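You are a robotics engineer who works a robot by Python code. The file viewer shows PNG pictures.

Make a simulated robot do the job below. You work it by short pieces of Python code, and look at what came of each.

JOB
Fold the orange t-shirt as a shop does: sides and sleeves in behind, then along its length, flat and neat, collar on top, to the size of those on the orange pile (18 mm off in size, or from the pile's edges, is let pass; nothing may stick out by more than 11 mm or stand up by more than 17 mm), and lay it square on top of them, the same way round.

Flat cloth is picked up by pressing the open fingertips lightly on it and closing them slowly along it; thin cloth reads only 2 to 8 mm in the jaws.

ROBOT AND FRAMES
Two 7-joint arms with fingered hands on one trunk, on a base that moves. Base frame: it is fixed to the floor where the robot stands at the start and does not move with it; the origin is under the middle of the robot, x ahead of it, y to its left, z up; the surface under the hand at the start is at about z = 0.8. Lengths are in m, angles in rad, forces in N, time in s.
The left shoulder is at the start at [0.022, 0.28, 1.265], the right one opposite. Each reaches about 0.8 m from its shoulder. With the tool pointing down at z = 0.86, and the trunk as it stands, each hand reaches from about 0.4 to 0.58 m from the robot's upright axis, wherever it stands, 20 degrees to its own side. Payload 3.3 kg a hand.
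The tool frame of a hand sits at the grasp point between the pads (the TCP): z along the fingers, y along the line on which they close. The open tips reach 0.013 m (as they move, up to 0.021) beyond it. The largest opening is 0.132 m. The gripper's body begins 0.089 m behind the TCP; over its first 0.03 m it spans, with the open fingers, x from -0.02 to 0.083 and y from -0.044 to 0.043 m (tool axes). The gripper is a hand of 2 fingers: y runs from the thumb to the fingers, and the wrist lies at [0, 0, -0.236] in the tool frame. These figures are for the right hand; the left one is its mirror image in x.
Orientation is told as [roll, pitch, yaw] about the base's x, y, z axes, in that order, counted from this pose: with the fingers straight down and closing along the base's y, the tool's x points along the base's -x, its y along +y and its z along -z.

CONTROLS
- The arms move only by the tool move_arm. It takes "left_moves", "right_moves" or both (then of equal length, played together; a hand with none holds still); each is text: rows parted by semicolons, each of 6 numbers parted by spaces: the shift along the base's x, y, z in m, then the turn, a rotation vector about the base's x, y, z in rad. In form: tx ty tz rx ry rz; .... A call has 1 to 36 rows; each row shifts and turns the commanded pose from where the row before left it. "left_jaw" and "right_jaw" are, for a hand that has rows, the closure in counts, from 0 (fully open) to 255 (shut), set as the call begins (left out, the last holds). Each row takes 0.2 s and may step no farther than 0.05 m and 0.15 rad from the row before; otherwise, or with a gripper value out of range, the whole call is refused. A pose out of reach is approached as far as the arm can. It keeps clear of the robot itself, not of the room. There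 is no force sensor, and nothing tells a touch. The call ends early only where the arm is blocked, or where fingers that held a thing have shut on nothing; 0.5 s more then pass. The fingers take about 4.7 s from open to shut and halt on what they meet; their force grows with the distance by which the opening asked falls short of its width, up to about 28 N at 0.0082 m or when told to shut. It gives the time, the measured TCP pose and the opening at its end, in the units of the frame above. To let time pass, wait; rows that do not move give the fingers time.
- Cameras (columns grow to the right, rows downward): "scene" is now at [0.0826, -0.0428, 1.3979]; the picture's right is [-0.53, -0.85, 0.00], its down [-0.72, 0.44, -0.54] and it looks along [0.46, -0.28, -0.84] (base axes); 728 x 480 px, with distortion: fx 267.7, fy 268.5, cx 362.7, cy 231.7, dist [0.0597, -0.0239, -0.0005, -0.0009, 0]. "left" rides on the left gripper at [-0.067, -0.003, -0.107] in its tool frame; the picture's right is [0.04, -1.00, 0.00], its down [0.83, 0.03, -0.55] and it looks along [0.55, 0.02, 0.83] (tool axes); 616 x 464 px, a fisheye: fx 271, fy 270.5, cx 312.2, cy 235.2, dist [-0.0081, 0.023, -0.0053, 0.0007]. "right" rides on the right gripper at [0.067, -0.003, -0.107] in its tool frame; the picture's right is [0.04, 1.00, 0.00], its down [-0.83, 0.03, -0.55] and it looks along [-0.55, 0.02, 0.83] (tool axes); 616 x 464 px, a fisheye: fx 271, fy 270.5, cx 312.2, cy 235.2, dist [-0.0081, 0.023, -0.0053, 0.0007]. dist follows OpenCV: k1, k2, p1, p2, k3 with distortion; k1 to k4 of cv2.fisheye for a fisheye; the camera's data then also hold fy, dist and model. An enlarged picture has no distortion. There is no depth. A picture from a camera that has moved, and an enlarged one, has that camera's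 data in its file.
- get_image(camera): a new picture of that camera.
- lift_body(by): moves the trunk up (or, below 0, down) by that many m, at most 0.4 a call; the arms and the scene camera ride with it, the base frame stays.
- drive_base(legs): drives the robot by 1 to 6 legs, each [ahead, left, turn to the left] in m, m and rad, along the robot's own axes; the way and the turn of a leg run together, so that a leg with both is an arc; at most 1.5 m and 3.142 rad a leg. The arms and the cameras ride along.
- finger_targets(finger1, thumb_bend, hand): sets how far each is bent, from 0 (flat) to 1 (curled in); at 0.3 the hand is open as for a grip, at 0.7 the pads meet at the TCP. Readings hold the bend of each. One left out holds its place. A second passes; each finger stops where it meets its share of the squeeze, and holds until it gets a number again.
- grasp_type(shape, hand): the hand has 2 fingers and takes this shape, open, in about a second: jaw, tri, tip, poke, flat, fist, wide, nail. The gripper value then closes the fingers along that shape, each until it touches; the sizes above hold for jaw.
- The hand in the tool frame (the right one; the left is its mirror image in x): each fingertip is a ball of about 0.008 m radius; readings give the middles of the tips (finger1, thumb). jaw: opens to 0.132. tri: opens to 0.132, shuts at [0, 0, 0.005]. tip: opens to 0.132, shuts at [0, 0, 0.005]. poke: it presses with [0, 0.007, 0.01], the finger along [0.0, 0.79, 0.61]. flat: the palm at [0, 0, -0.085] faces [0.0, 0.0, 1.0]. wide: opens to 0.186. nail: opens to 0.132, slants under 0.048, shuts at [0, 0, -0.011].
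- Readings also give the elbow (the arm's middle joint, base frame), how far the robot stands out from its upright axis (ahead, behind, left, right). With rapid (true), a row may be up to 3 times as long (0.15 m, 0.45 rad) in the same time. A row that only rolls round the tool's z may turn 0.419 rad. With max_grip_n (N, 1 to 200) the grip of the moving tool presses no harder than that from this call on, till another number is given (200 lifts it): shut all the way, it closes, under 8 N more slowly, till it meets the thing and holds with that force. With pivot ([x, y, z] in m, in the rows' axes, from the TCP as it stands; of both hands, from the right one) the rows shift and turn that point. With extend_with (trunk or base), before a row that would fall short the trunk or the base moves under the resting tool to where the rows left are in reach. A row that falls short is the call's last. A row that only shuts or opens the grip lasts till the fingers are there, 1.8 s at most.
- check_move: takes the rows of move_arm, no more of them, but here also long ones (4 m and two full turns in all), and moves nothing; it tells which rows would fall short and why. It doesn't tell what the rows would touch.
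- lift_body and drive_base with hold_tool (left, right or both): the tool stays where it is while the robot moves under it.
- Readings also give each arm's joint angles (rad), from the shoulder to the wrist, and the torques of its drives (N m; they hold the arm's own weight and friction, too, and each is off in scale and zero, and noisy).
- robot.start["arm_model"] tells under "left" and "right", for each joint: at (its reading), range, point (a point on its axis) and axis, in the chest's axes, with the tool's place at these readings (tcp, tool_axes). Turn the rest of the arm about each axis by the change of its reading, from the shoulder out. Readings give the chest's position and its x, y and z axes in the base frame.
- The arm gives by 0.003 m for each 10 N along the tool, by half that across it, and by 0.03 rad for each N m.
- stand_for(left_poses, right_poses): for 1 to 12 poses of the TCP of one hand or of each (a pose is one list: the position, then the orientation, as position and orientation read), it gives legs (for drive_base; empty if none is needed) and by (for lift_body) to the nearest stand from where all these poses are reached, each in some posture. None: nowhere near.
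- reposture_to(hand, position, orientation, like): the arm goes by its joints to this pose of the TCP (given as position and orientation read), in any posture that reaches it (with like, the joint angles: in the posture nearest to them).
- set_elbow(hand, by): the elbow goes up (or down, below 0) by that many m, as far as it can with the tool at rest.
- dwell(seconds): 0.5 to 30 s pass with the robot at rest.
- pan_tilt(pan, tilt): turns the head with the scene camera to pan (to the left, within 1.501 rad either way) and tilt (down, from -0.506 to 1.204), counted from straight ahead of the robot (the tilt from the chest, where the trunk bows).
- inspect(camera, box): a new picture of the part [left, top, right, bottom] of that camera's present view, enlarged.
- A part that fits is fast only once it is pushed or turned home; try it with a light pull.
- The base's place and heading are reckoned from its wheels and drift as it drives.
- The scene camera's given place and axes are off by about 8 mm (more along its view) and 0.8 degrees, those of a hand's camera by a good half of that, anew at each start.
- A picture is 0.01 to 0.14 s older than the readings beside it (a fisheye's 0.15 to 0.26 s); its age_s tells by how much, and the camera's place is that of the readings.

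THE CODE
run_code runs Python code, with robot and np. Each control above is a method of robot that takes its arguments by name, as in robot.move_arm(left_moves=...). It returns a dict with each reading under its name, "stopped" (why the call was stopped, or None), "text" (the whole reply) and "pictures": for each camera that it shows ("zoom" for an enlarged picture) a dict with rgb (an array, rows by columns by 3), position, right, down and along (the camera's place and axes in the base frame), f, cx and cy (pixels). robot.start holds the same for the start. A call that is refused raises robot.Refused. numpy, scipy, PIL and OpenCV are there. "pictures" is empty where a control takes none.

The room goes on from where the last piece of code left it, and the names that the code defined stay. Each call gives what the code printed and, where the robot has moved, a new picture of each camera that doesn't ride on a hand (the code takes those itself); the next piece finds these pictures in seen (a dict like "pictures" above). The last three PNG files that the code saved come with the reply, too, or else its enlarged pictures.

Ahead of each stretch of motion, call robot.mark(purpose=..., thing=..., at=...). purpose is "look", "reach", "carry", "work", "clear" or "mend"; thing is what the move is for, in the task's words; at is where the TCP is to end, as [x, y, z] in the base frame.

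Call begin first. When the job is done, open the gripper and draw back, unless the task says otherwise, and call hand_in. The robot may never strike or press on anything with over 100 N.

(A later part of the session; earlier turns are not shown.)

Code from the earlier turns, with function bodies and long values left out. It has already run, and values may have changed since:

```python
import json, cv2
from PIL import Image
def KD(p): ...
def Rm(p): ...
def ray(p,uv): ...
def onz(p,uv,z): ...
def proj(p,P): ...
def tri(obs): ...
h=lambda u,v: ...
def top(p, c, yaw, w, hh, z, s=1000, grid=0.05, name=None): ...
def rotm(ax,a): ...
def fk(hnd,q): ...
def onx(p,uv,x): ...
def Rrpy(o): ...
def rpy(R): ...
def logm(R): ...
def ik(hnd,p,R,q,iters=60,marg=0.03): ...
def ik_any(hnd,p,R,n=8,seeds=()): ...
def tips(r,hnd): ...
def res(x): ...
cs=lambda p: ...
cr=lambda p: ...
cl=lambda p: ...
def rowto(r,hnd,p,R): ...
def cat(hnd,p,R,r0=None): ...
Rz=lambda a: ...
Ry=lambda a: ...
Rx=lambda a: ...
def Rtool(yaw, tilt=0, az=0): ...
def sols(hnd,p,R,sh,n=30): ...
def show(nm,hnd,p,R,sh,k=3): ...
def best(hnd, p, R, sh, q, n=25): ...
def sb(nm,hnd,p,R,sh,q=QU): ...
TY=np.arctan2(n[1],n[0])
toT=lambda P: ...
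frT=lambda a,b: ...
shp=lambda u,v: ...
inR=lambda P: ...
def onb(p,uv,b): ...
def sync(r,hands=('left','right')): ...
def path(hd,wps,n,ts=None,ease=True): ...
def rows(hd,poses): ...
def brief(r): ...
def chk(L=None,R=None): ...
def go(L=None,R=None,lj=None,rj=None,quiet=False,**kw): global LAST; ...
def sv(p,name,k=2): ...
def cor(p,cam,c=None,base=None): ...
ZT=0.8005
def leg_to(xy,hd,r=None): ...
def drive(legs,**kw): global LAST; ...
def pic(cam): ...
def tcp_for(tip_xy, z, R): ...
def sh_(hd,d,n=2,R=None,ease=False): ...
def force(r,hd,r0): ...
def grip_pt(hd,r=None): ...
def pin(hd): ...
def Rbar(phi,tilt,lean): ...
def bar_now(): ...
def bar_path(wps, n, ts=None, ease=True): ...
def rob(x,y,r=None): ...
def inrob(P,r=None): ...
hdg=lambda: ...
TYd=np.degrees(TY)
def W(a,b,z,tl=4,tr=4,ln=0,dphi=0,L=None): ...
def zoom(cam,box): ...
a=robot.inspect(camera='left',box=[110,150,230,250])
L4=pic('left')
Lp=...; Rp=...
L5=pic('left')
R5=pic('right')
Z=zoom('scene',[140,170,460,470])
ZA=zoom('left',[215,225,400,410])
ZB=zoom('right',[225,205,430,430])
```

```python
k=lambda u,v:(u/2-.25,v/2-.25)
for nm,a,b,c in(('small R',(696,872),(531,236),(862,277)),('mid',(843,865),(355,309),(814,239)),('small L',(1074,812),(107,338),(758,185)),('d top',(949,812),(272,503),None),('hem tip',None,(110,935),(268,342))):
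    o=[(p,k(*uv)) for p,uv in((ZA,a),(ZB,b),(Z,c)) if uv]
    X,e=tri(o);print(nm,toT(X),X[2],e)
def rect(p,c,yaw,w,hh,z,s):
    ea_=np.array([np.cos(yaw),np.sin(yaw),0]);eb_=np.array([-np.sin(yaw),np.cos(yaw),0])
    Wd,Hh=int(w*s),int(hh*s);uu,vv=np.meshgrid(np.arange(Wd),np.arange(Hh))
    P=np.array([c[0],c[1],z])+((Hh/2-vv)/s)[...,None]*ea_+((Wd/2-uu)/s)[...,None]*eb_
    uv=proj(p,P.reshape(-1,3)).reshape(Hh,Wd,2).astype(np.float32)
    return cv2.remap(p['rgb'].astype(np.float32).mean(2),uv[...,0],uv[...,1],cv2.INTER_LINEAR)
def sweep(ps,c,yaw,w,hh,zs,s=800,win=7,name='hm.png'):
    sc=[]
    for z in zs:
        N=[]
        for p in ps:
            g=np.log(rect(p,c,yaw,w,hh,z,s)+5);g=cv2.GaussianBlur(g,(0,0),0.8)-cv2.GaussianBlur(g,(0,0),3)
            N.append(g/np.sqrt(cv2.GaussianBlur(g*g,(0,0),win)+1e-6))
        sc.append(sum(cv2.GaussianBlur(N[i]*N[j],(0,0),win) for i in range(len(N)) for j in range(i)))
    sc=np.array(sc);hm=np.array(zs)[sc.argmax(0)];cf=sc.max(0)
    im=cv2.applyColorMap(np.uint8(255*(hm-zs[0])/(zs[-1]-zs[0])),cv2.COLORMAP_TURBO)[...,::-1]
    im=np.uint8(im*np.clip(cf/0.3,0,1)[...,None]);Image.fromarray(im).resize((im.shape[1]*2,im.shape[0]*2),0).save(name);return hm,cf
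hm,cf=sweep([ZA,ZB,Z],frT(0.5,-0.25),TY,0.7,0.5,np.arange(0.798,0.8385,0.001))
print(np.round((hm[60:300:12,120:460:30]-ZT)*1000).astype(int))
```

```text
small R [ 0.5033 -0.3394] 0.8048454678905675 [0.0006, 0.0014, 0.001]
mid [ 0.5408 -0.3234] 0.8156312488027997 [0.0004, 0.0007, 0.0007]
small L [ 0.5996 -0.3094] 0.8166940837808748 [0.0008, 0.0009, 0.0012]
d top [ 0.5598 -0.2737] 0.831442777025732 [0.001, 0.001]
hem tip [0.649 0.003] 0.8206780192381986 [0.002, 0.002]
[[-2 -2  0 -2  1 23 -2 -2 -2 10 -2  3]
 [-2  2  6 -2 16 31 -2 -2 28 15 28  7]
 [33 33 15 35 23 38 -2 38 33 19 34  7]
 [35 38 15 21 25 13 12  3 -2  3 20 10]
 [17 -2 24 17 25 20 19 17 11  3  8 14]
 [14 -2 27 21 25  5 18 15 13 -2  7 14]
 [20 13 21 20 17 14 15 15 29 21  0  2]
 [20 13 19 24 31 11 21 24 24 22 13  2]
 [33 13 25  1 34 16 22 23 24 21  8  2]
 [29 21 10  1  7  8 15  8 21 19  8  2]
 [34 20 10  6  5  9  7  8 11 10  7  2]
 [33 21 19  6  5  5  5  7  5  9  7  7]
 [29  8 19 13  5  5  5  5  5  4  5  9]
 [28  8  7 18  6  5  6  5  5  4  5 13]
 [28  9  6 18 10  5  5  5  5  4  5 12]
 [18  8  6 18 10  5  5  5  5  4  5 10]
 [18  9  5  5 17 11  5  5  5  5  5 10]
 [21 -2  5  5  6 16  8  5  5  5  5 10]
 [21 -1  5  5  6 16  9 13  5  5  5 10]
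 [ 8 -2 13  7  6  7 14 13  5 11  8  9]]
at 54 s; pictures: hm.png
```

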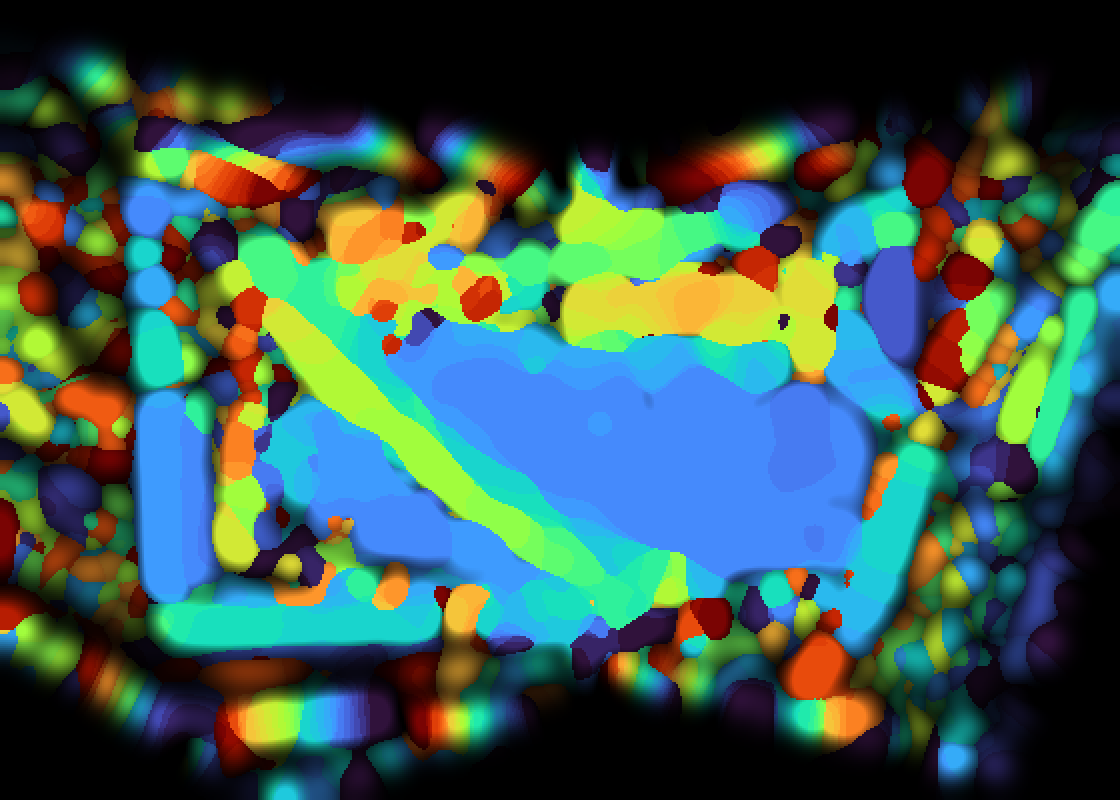

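```python
Rv=Rbar(TYd-90,0,0)
pL=np.r_[frT(0.460,-0.025),0.823];pR=np.r_[frT(0.462,-0.444),0.823]
robot.mark(purpose='reach',thing='orange t-shirt (right fold line, hem and shoulder)',at=[float(v) for v in pL])
Lp=path('left',[(pL+[0,0,0.03],Rv),(pL,Rv)],8);Rp=path('right',[(pR+[0,0,0.03],Rv),(pR,Rv)],8)
if chk(Lp,Rp): r0=go(Lp,Rp,139,158)
L4=pic('left');R4=pic('right');sv(L4,'L.png');sv(R4,'R.png')
top(L4,frT(0.52,0.0),TY,0.2,0.36,0.805,s=3000,grid=0.02,name='t3.png')
```

```text
every row is in reach
left fingertips at the last pose, as now bent (base frame): [[0.371, -0.185, 0.818], [0.456, -0.222, 0.818]]
right fingertips at the last pose, as now bent (base frame): [[0.215, -0.575, 0.818], [0.286, -0.605, 0.818]]
t 56.5 stopped None base [0.0639, -0.2352, -0.407] chest [0.074, -0.2398, 1.2046]
  left [0.4134, -0.2038, 0.8229] T [ 0.4602 -0.0246] err [ 0.0004  0.0003 -0.0001] 0.007 gap 0.06 
     q [1.693, 0.307, -2.053, 2.033, -1.126, -0.119, 0.106] tau [13.08, 0.04, 5.77, 0.24, 0.03, -0.05, 0.01] 
     tips [[-0.0008, 0.0376, 0.0051], [-0.0003, -0.0392, 0.0052]] [0.52, 0.52]
  right [0.25, -0.5898, 0.8226] T [ 0.462  -0.4438] err [ 0.0001  0.0002 -0.0004] 0.003 gap 0.0504 
     q [1.688, 0.625, -2.066, 2.112, -1.15, -0.159, -0.136] tau [11.98, -0.6, 4.11, 1.23, -0.07, -0.08, 0.05] 
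     tips [[-0.0009, 0.0325, 0.0049], [-0.0003, -0.034, 0.0041]] [0.55, 0.55]
at 56 s; pictures: scene, L.png, R.png, t3.png
```

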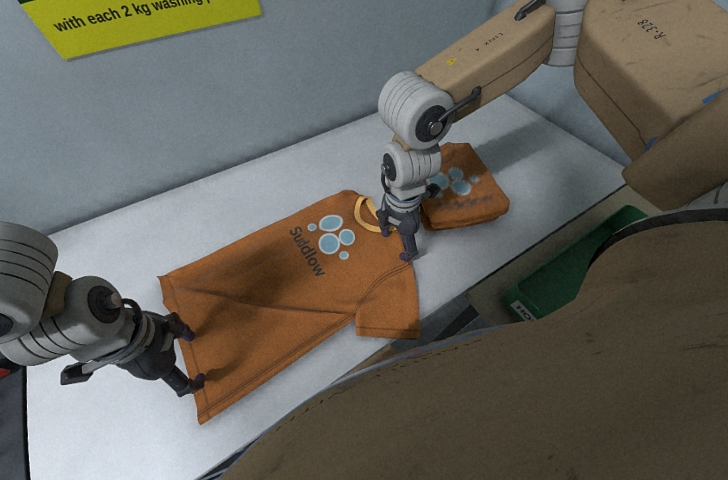

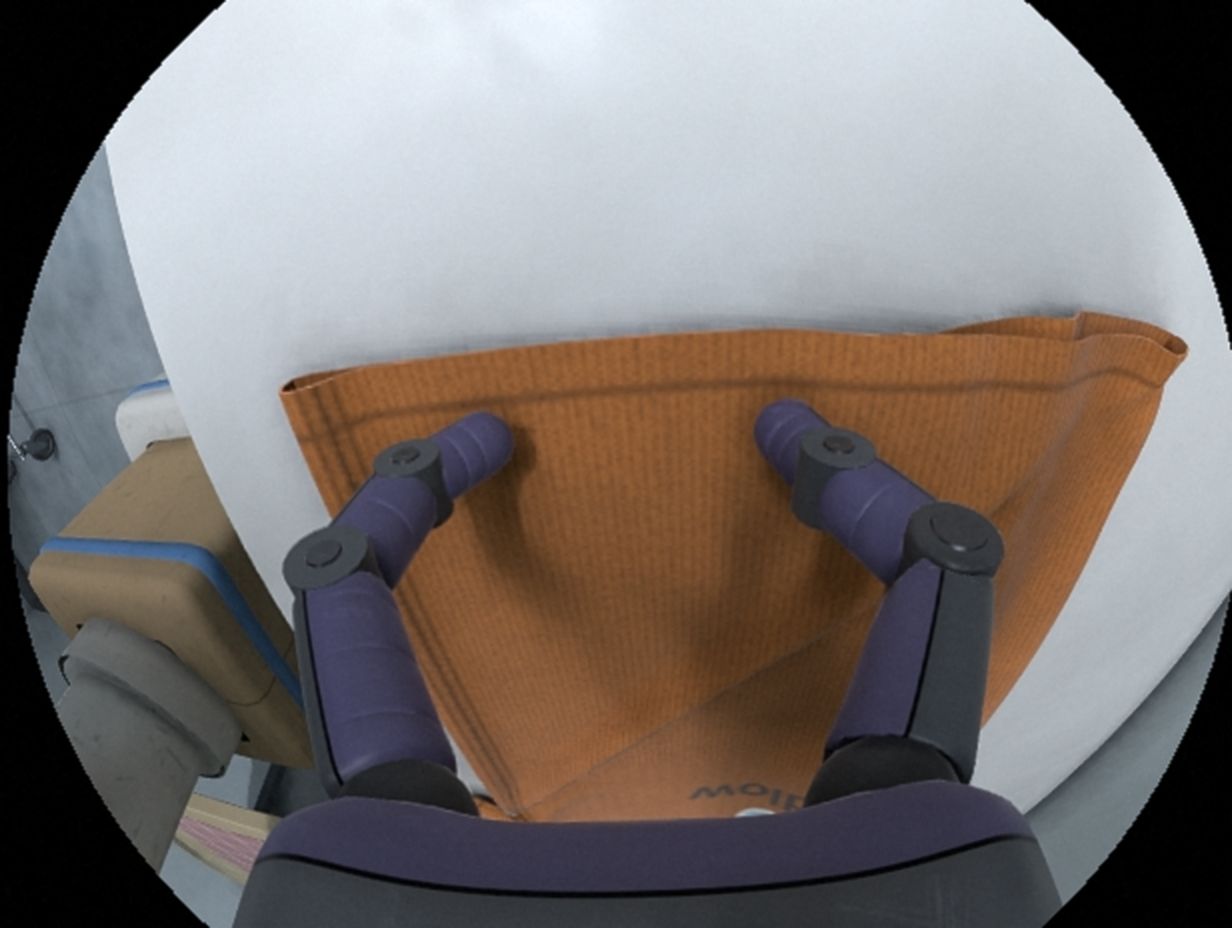

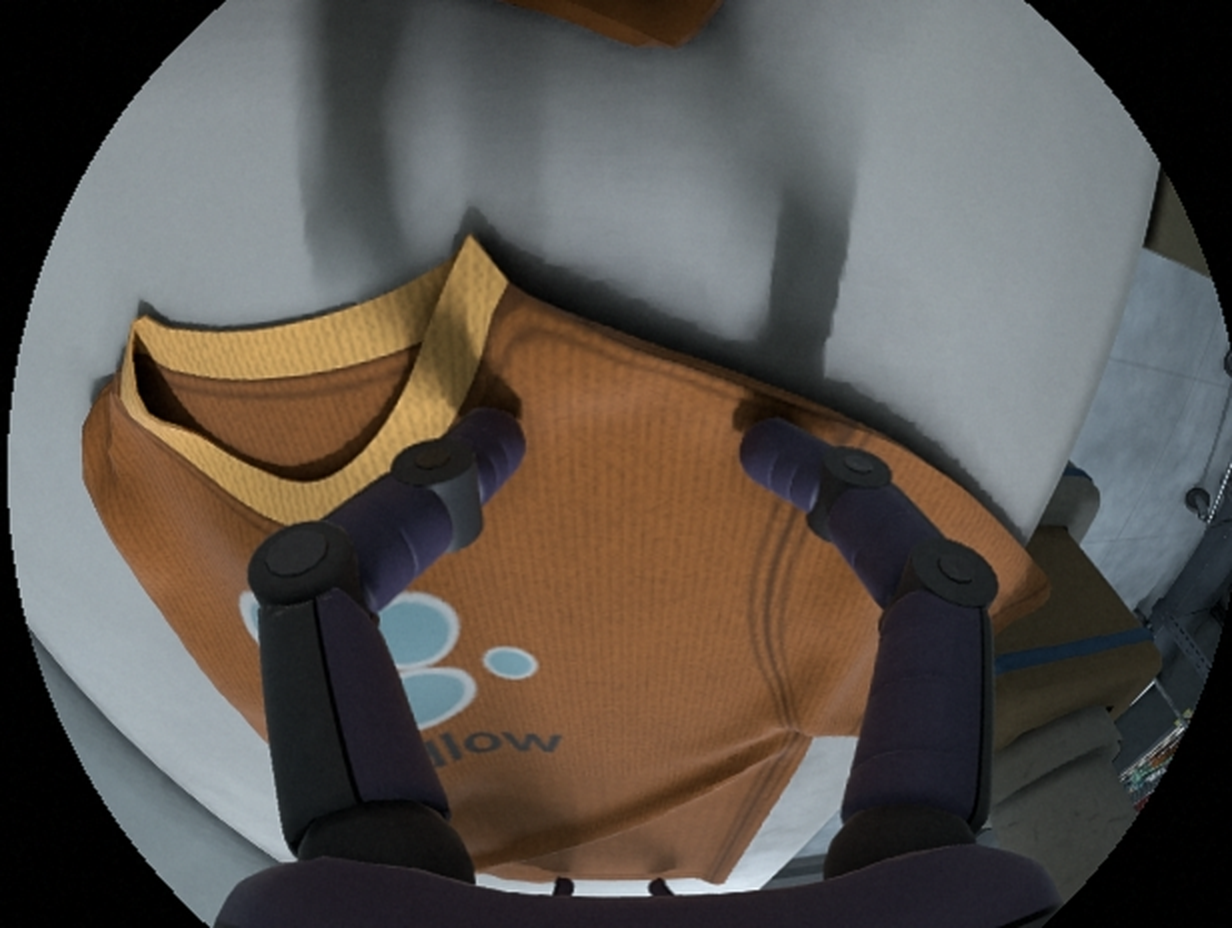

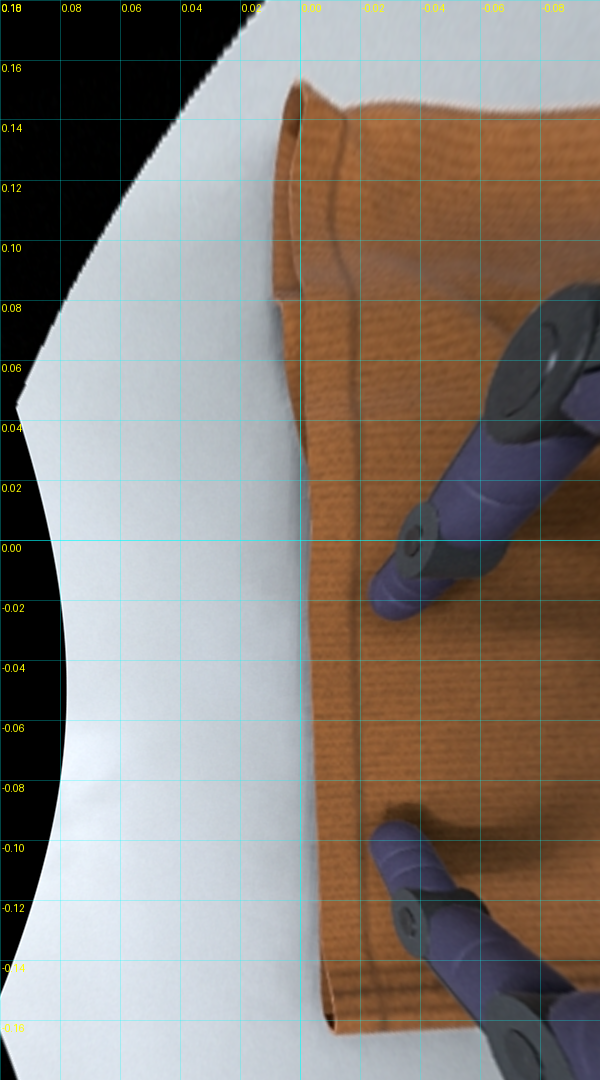

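```python
ZA2=zoom('left',[230,140,480,260]);Z2_=zoom('scene',[150,280,240,430]);ZB2=zoom('right',[230,400,390,450])
hm,cf=sweep([ZA2,Z2_,Z,L5],frT(0.5,-0.04),TY,0.12,0.32,np.arange(0.80,0.826,0.0005),s=1500,win=6)
for i in range(60,420,12):print('%.3f'%(0.5+(240-i)/1500),np.round((hm[i,45:150:15]-ZT)*1000).astype(int),np.round(cf[i,45:150:15],1))
sv(ZA2,'t1.png',2);sv(ZB2,'t2.png',2)
```

```text
0.620 [ 6 16  1  1 22 12 13] [2.2 0.3 0.2 0.3 0.2 0.2 0.2]
0.612 [ 8 25  1  5 22 22 14] [2.  0.7 0.5 0.3 0.4 0.3 0.2]
0.604 [10 23  1  0  2 22 22] [1.2 1.1 0.6 0.6 0.4 0.3 0. ]
0.596 [14 24 10  9  8  0  3] [1.3 1.  0.9 1.  0.8 0.5 0.3]
0.588 [15 23 13  0 22  0  2] [1.8 0.9 1.  1.  1.  1.4 0.6]
0.580 [14 24  8 11 21  5  7] [1.7 1.4 1.3 1.4 1.  2.  0.9]
0.572 [12 20  7  9  2  7 16] [1.3 1.  1.1 1.3 1.5 1.6 1.3]
0.564 [12 25  0 18 12 14 17] [1.1 1.  0.8 1.5 1.1 1.3 1.1]
0.556 [21  6  7  7  7 10  0] [0.5 0.9 1.5 1.6 1.5 1.3 1.5]
0.548 [ 0  7  6  6  7  8 15] [0.4 1.3 2.3 2.5 1.9 1.3 1.2]
0.540 [15 15  4  4 16 16 17] [1.1 2.1 2.  1.8 1.2 1.5 1.6]
0.532 [14 14  3 13 13  2  2] [2.  2.3 1.6 2.1 1.6 1.4 1.2]
0.524 [13  4 12 21 20 19 10] [2.  2.2 1.  1.4 2.1 1.5 1.8]
0.516 [12 12 22  9 18  8  7] [1.8 1.6 0.9 1.3 1.5 1.5 2.3]
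0.508 [10  9  9  1  8  7  6] [1.9 1.5 0.5 1.6 2.2 2.3 2.6]
0.500 [25  7  0  7  6  6  6] [2.  1.9 0.6 2.  2.1 3.5 3.2]
0.492 [7 7 6 6 6 6 6] [2.9 3.9 1.5 2.5 3.  3.5 3.6]
0.484 [7 7 6 6 6 6 6] [3.1 5.3 2.9 3.7 3.9 4.2 3.8]
0.476 [23  6  6  6  6  6  6] [3.1 5.5 3.8 4.2 4.1 4.1 3.4]
0.468 [23  6  6  6  6  5  5] [3.3 5.6 4.1 4.5 3.8 4.  3.5]
0.460 [23  6  6  6  5  5  5] [3.1 5.4 3.8 4.2 3.8 3.9 3.4]
0.452 [23  6  6  5  5  5  5] [2.8 5.5 3.3 3.7 3.6 3.7 3.4]
0.444 [23  6  5  5  5  5  5] [2.7 5.1 2.4 2.8 2.6 2.6 2.6]
0.436 [23  6  5  5  5  5  5] [2.  4.  1.8 1.9 1.6 1.7 2. ]
0.428 [8 6 5 5 4 4 4] [1.6 2.2 1.1 1.3 1.1 2.  1.7]
0.420 [24  6  0  0  4  4  4] [1.  2.1 0.8 0.8 1.1 1.5 1.4]
0.412 [25  6  5 10 18  1  4] [1.  1.8 0.9 1.1 0.5 0.6 1.1]
0.404 [ 8  6  5 10  1  3  4] [1.5 2.  1.1 1.1 0.5 0.5 0.8]
0.396 [ 8  7  6  5  5 14 22] [1.9 2.6 1.3 1.6 1.  0.8 0.6]
0.388 [ 8  7 18  6 13 13  2] [1.8 2.3 1.1 1.  0.9 1.  0.8]
at 56 s; pictures: hm.png, t1.png, t2.png
```

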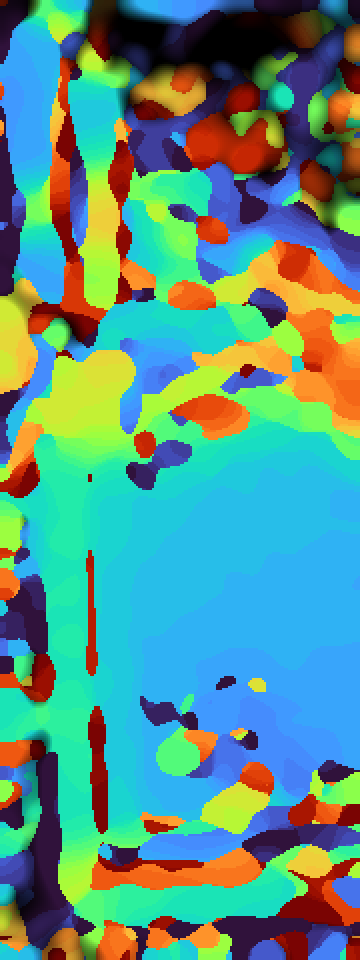

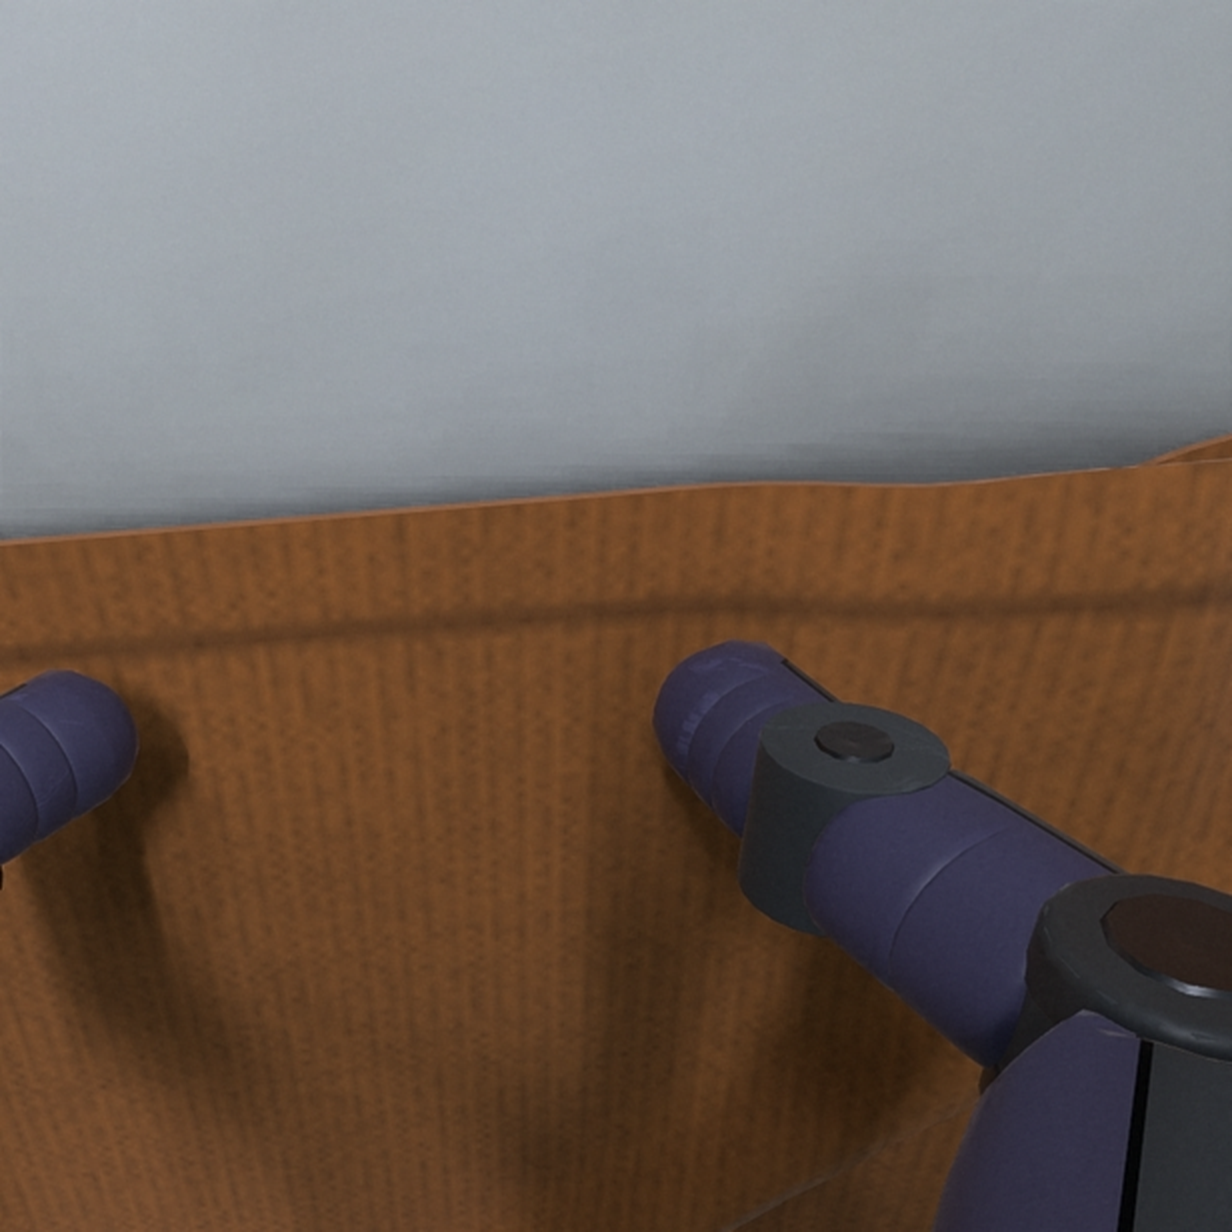

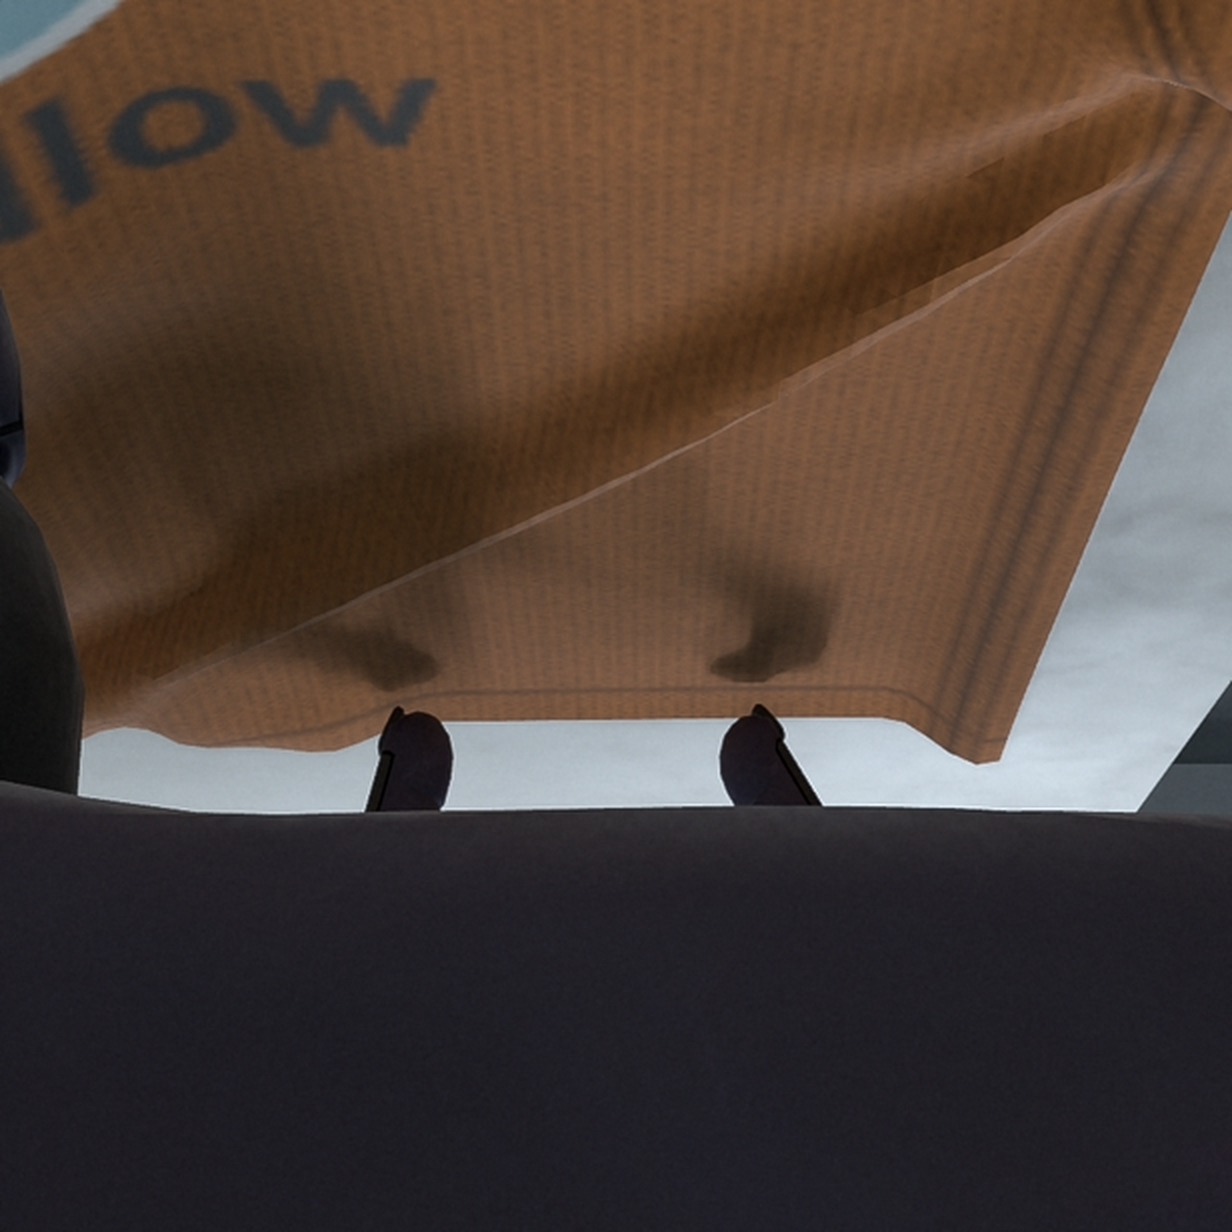

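```python
r=go(sh_('left',[0,0,-0.0088],3),sh_('right',[0,0,-0.0086],3))
fl,fr=force(r,'left',r0),force(r,'right',r0);print(fl,fr)
if 2.5<fl[2]<11 and 2.5<fr[2]<11:
    r=go(sh_('left',[0,0,-0.0006],11),sh_('right',[0,0,-0.0006],11),255,255)
    print(force(r,'left',r0),force(r,'right',r0))
    a=robot.inspect(camera='left',box=[255,160,345,250]);b=robot.inspect(camera='right',box=[290,160,380,260]);c=robot.inspect(camera='scene',box=[140,170,460,470])
```

```text
t 57.6 stopped None base [0.064, -0.2352, -0.407] chest [0.0735, -0.2394, 1.2048]
  left [0.413, -0.204, 0.8156] T [ 0.46  -0.025] err [-0.      0.0001  0.0014] 0.005 gap 0.0604 
     q [1.672, 0.304, -2.061, 2.014, -1.117, -0.133, 0.093] tau [12.17, -0.49, 5.08, -0.13, -0.11, 0.08, -0.05] 
     tips [[-0.0008, 0.0376, 0.0051], [-0.0003, -0.0392, 0.0052]] [0.52, 0.52]
  right [0.25, -0.5899, 0.8155] T [ 0.462  -0.4439] err [0.0001 0.0001 0.0011] 0.004 gap 0.0508 
     q [1.667, 0.623, -2.072, 2.091, -1.138, -0.173, -0.154] tau [10.68, -1.4, 3.59, 0.48, -0.3, -0.08, 0.01] 
     tips [[-0.0009, 0.0325, 0.0049], [-0.0003, -0.034, 0.0041]] [0.55, 0.55]
[ 0.1757 -0.4225  2.8664] [-0.3015  0.6224  3.5023]
t 62.5 stopped None base [0.064, -0.2352, -0.407] chest [0.0737, -0.2393, 1.2047]
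  left [0.4135, -0.2045, 0.8157] T [ 0.4606 -0.0252] err [ 0.0005 -0.0004  0.0021] 0.008 gap 0.0024 
     q [1.672, 0.302, -2.061, 2.016, -1.117, -0.136, 0.096] tau [10.83, -1.18, 5.05, 0.61, 0.13, 0.52, 0.02] 
     tips [[0.0002, 0.0151, 0.005], [0.0005, -0.002, 0.0043]] [0.66, 0.7]
  right [0.2504, -0.5899, 0.8151] T [ 0.4624 -0.4437] err [0.0005 0.0001 0.0013] 0.006 gap 0.0044 
     q [1.665, 0.623, -2.072, 2.093, -1.138, -0.176, -0.154] tau [9.68, -0.73, 2.84, 0.88, -0.38, -0.01, 0.01] 
     tips [[0.0005, 0.0152, 0.0037], [0.0009, -0.0021, 0.0039]] [0.66, 0.7]
[2.158  0.2708 4.0273] [0.1588 0.8702 6.2586]
at 63 s; pictures: scene, 188_zoom.png, 189_zoom.png, 190_zoom.png
```

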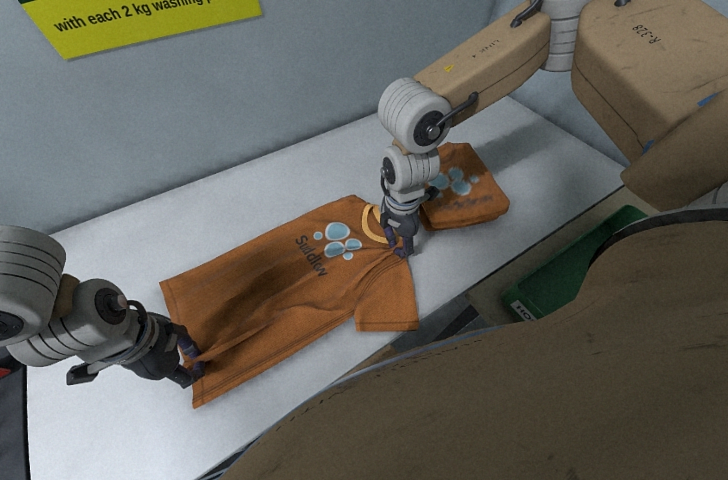

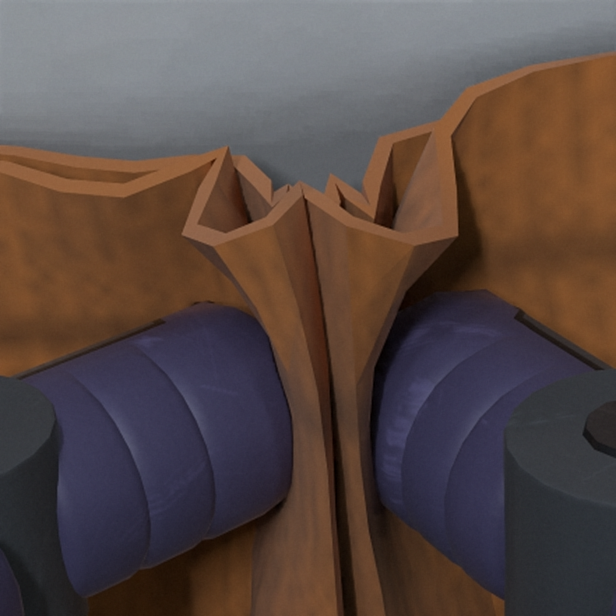

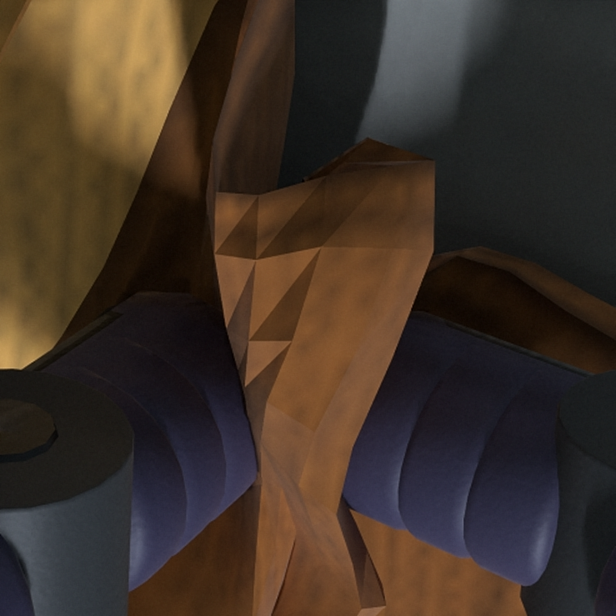

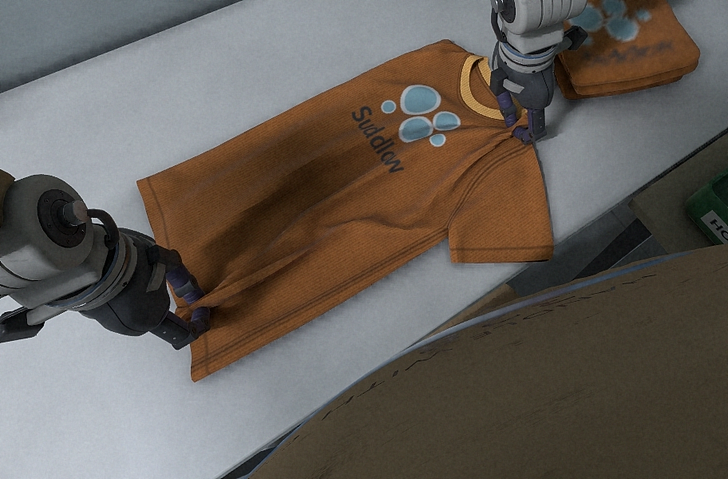

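```python
robot.mark(purpose='work',thing='orange t-shirt: fold the right side and sleeve in behind',at=[*map(float,frT(0.47,-0.235)),0.82])
GP={hd:grip_pt(hd) for hd in('left','right')}
b0=bar_now();print(b0,toT(b0[:2]),b0[3]-TYd);bc=toT(b0[:2])[1];LB=0.426
Lp,Rp=bar_path([W(0.485,bc,ZT+0.065,0,0,3,L=0.423),W(0.55,bc,ZT+0.125,0,0,8),W(0.615,bc,ZT+0.172,0,0,12)],16)
if chk(Lp,Rp): r=go(Lp,Rp)
L4=pic('left');R4=pic('right');sv(L4,'L.png');sv(R4,'R.png')
Z=zoom('scene',[100,120,460,420]);sv(Z,'t3.png',2)
```

```text
[   0.3252   -0.3949    0.8095 -112.9086    0.4194    0.        0.
    0.        0.    ] [ 0.4545 -0.235 ] -89.72674212423632
every row is in reach
left fingertips at the last pose, as now bent (base frame): [[0.549, -0.258, 0.97], [0.564, -0.265, 0.974]]
right fingertips at the last pose, as now bent (base frame): [[0.382, -0.65, 0.969], [0.397, -0.656, 0.973]]
t 66.1 stopped None base [0.0639, -0.2352, -0.407] chest [0.0748, -0.2401, 1.2049]
  left [0.5615, -0.2642, 0.9778] T [ 0.6202 -0.0218] err [-0.0003 -0.     -0.0006] 0.004 gap 0.0024 
     q [2.033, 0.284, -1.972, 1.621, -1.227, 0.201, -0.239] tau [15.34, -0.32, 6.13, -1.61, -0.05, -0.18, 0.11] 
     tips [[0.0002, 0.0151, 0.005], [0.0001, -0.0033, 0.0044]] [0.66, 0.7]
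  right [0.3948, -0.6557, 0.9764] T [ 0.621  -0.4473] err [ 0.0004 -0.0002 -0.0012] 0.004 gap 0.0044 
     q [2.066, 0.524, -2.037, 1.702, -1.213, 0.182, -0.414] tau [14.17, -1.72, 4.81, -1.25, -0.11, -0.31, 0.04] 
     tips [[0.0005, 0.0152, 0.0037], [0.0009, -0.0021, 0.0039]] [0.67, 0.7]
at 67 s; pictures: scene, L.png, R.png, t3.png
```

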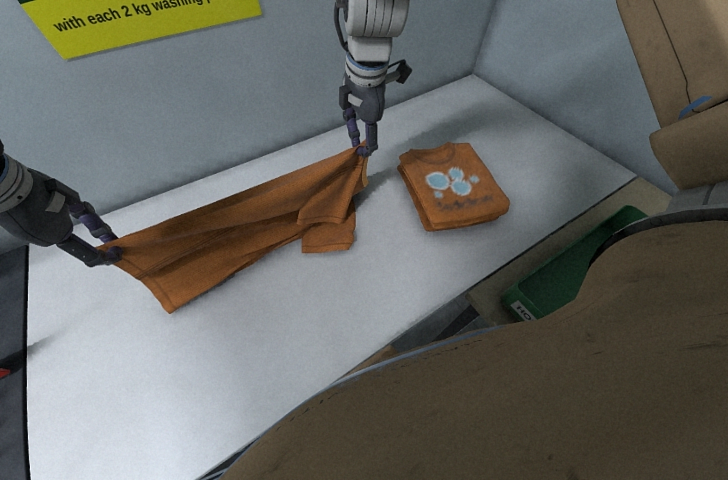

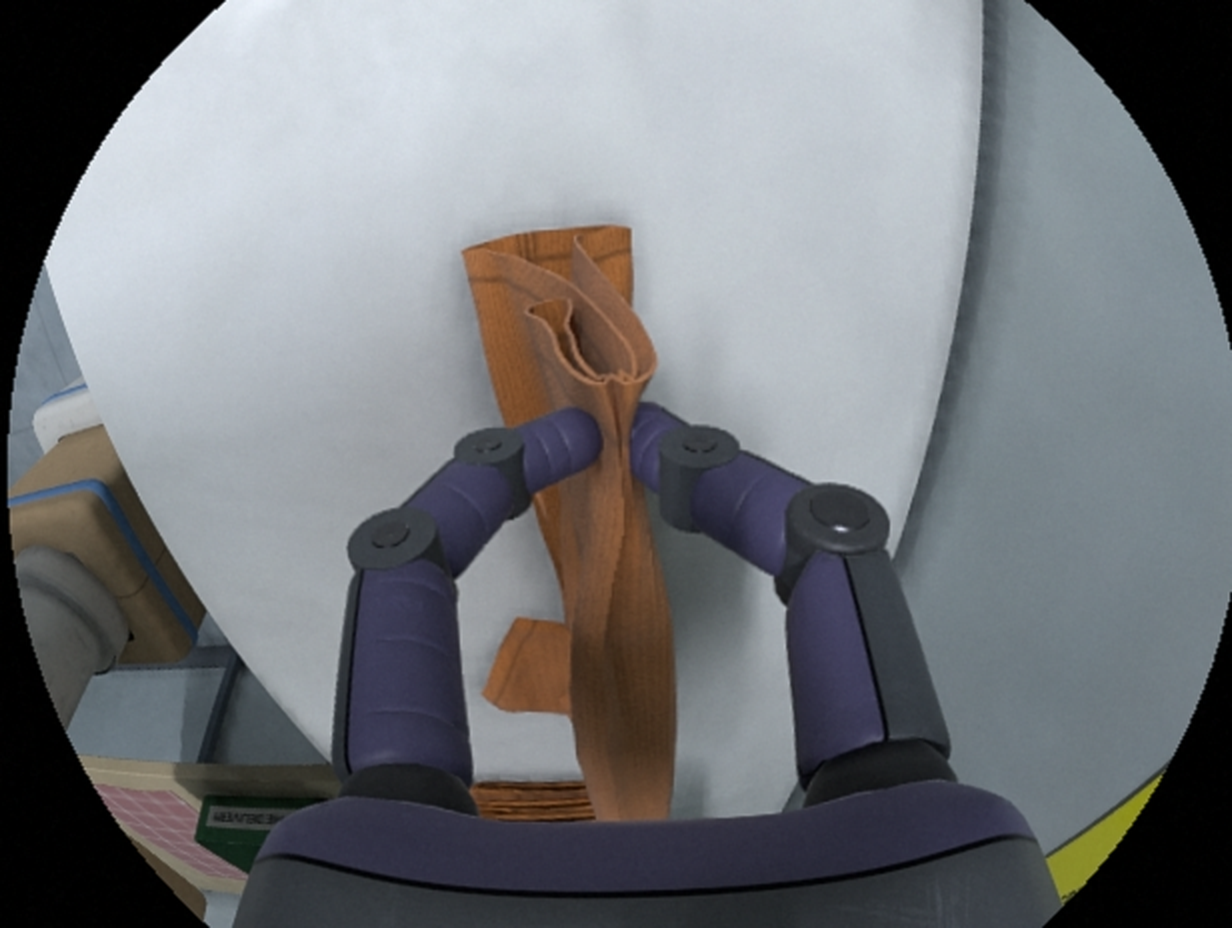

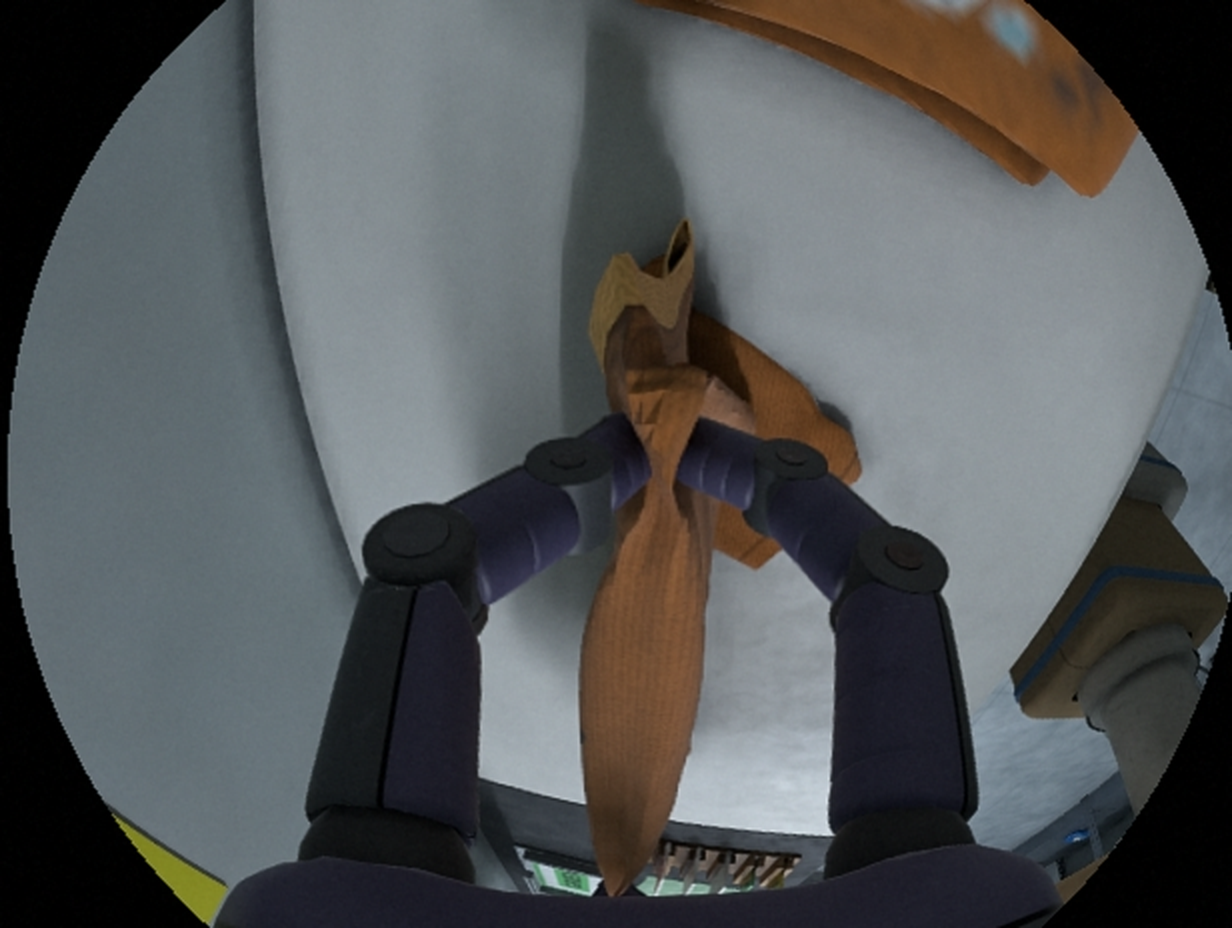

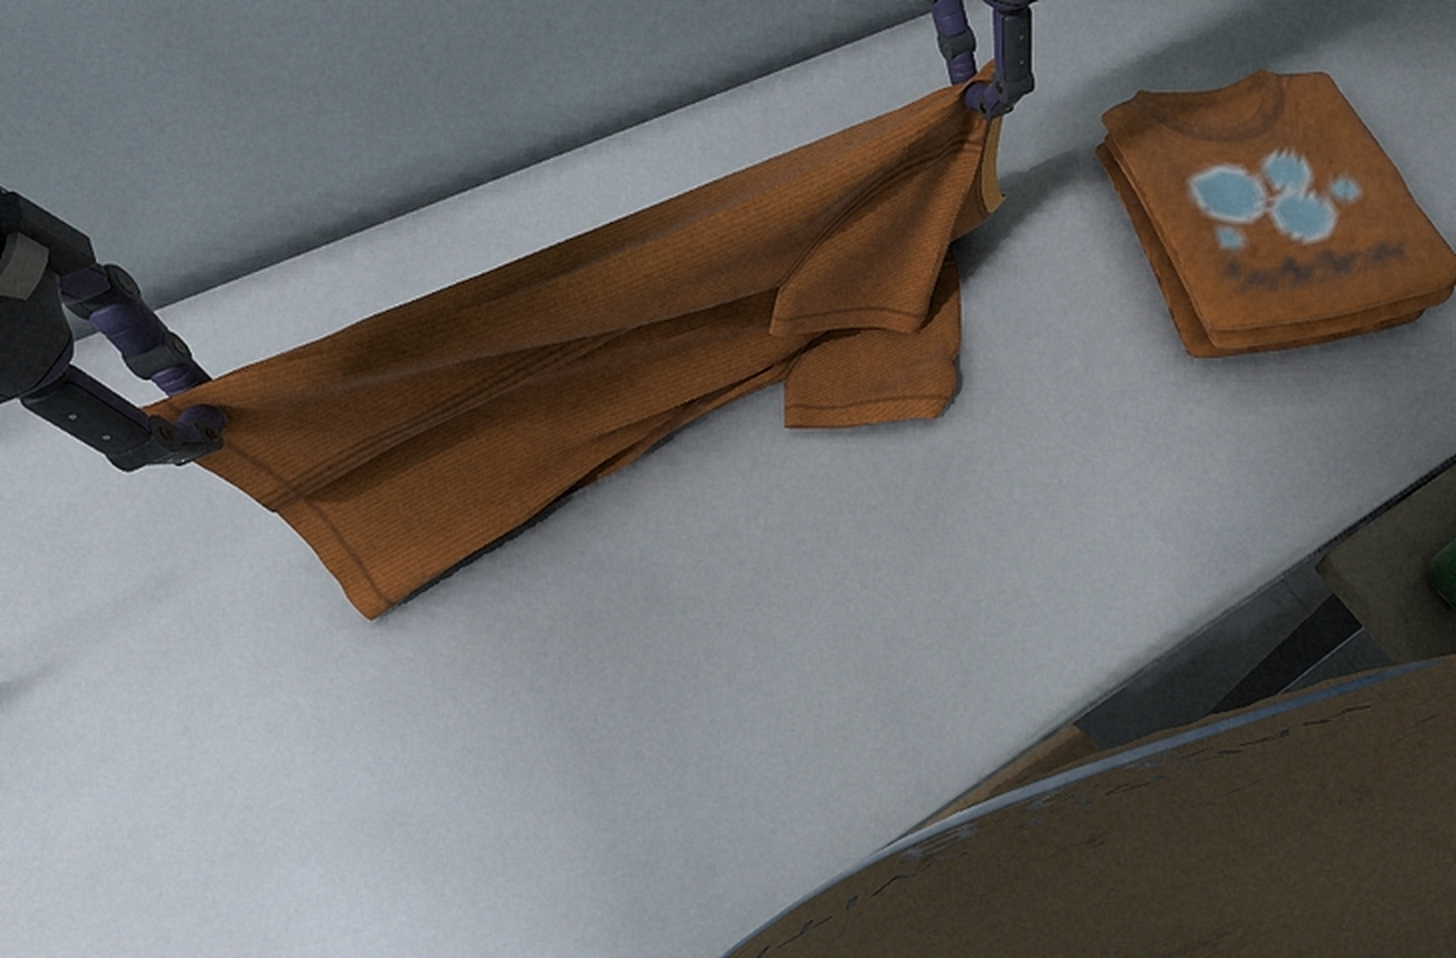

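```python
ZA=zoom('left',[220,100,345,215]);sv(ZA,'t1.png',2)
ZB=zoom('scene',[280,130,390,265]);sv(ZB,'t2.png',2)
ZC=zoom('right',[280,95,445,295]);sv(ZC,'t3.png',2)
print('hem floor pts',toT(onz(L4,[h(463,250),h(527,233),h(630,227)],0.803)))
print('left sleeve',toT(onz(Z,[k(785,428),k(938,418),k(960,375),k(787,372)],0.804)),toT(onz(R4,[h(862,470),h(757,568)],0.804)))
```

```text
hem floor pts [[0.572  0.0021]
 [0.6055 0.0066]
 [0.659  0.0051]]
left sleeve [[ 0.5589 -0.2623]
 [ 0.511  -0.3551]
 [ 0.5329 -0.3856]
 [ 0.5993 -0.2823]] [[ 0.51   -0.3526]
 [ 0.5585 -0.2648]]
at 67 s; pictures: t1.png, t2.png, t3.png
```

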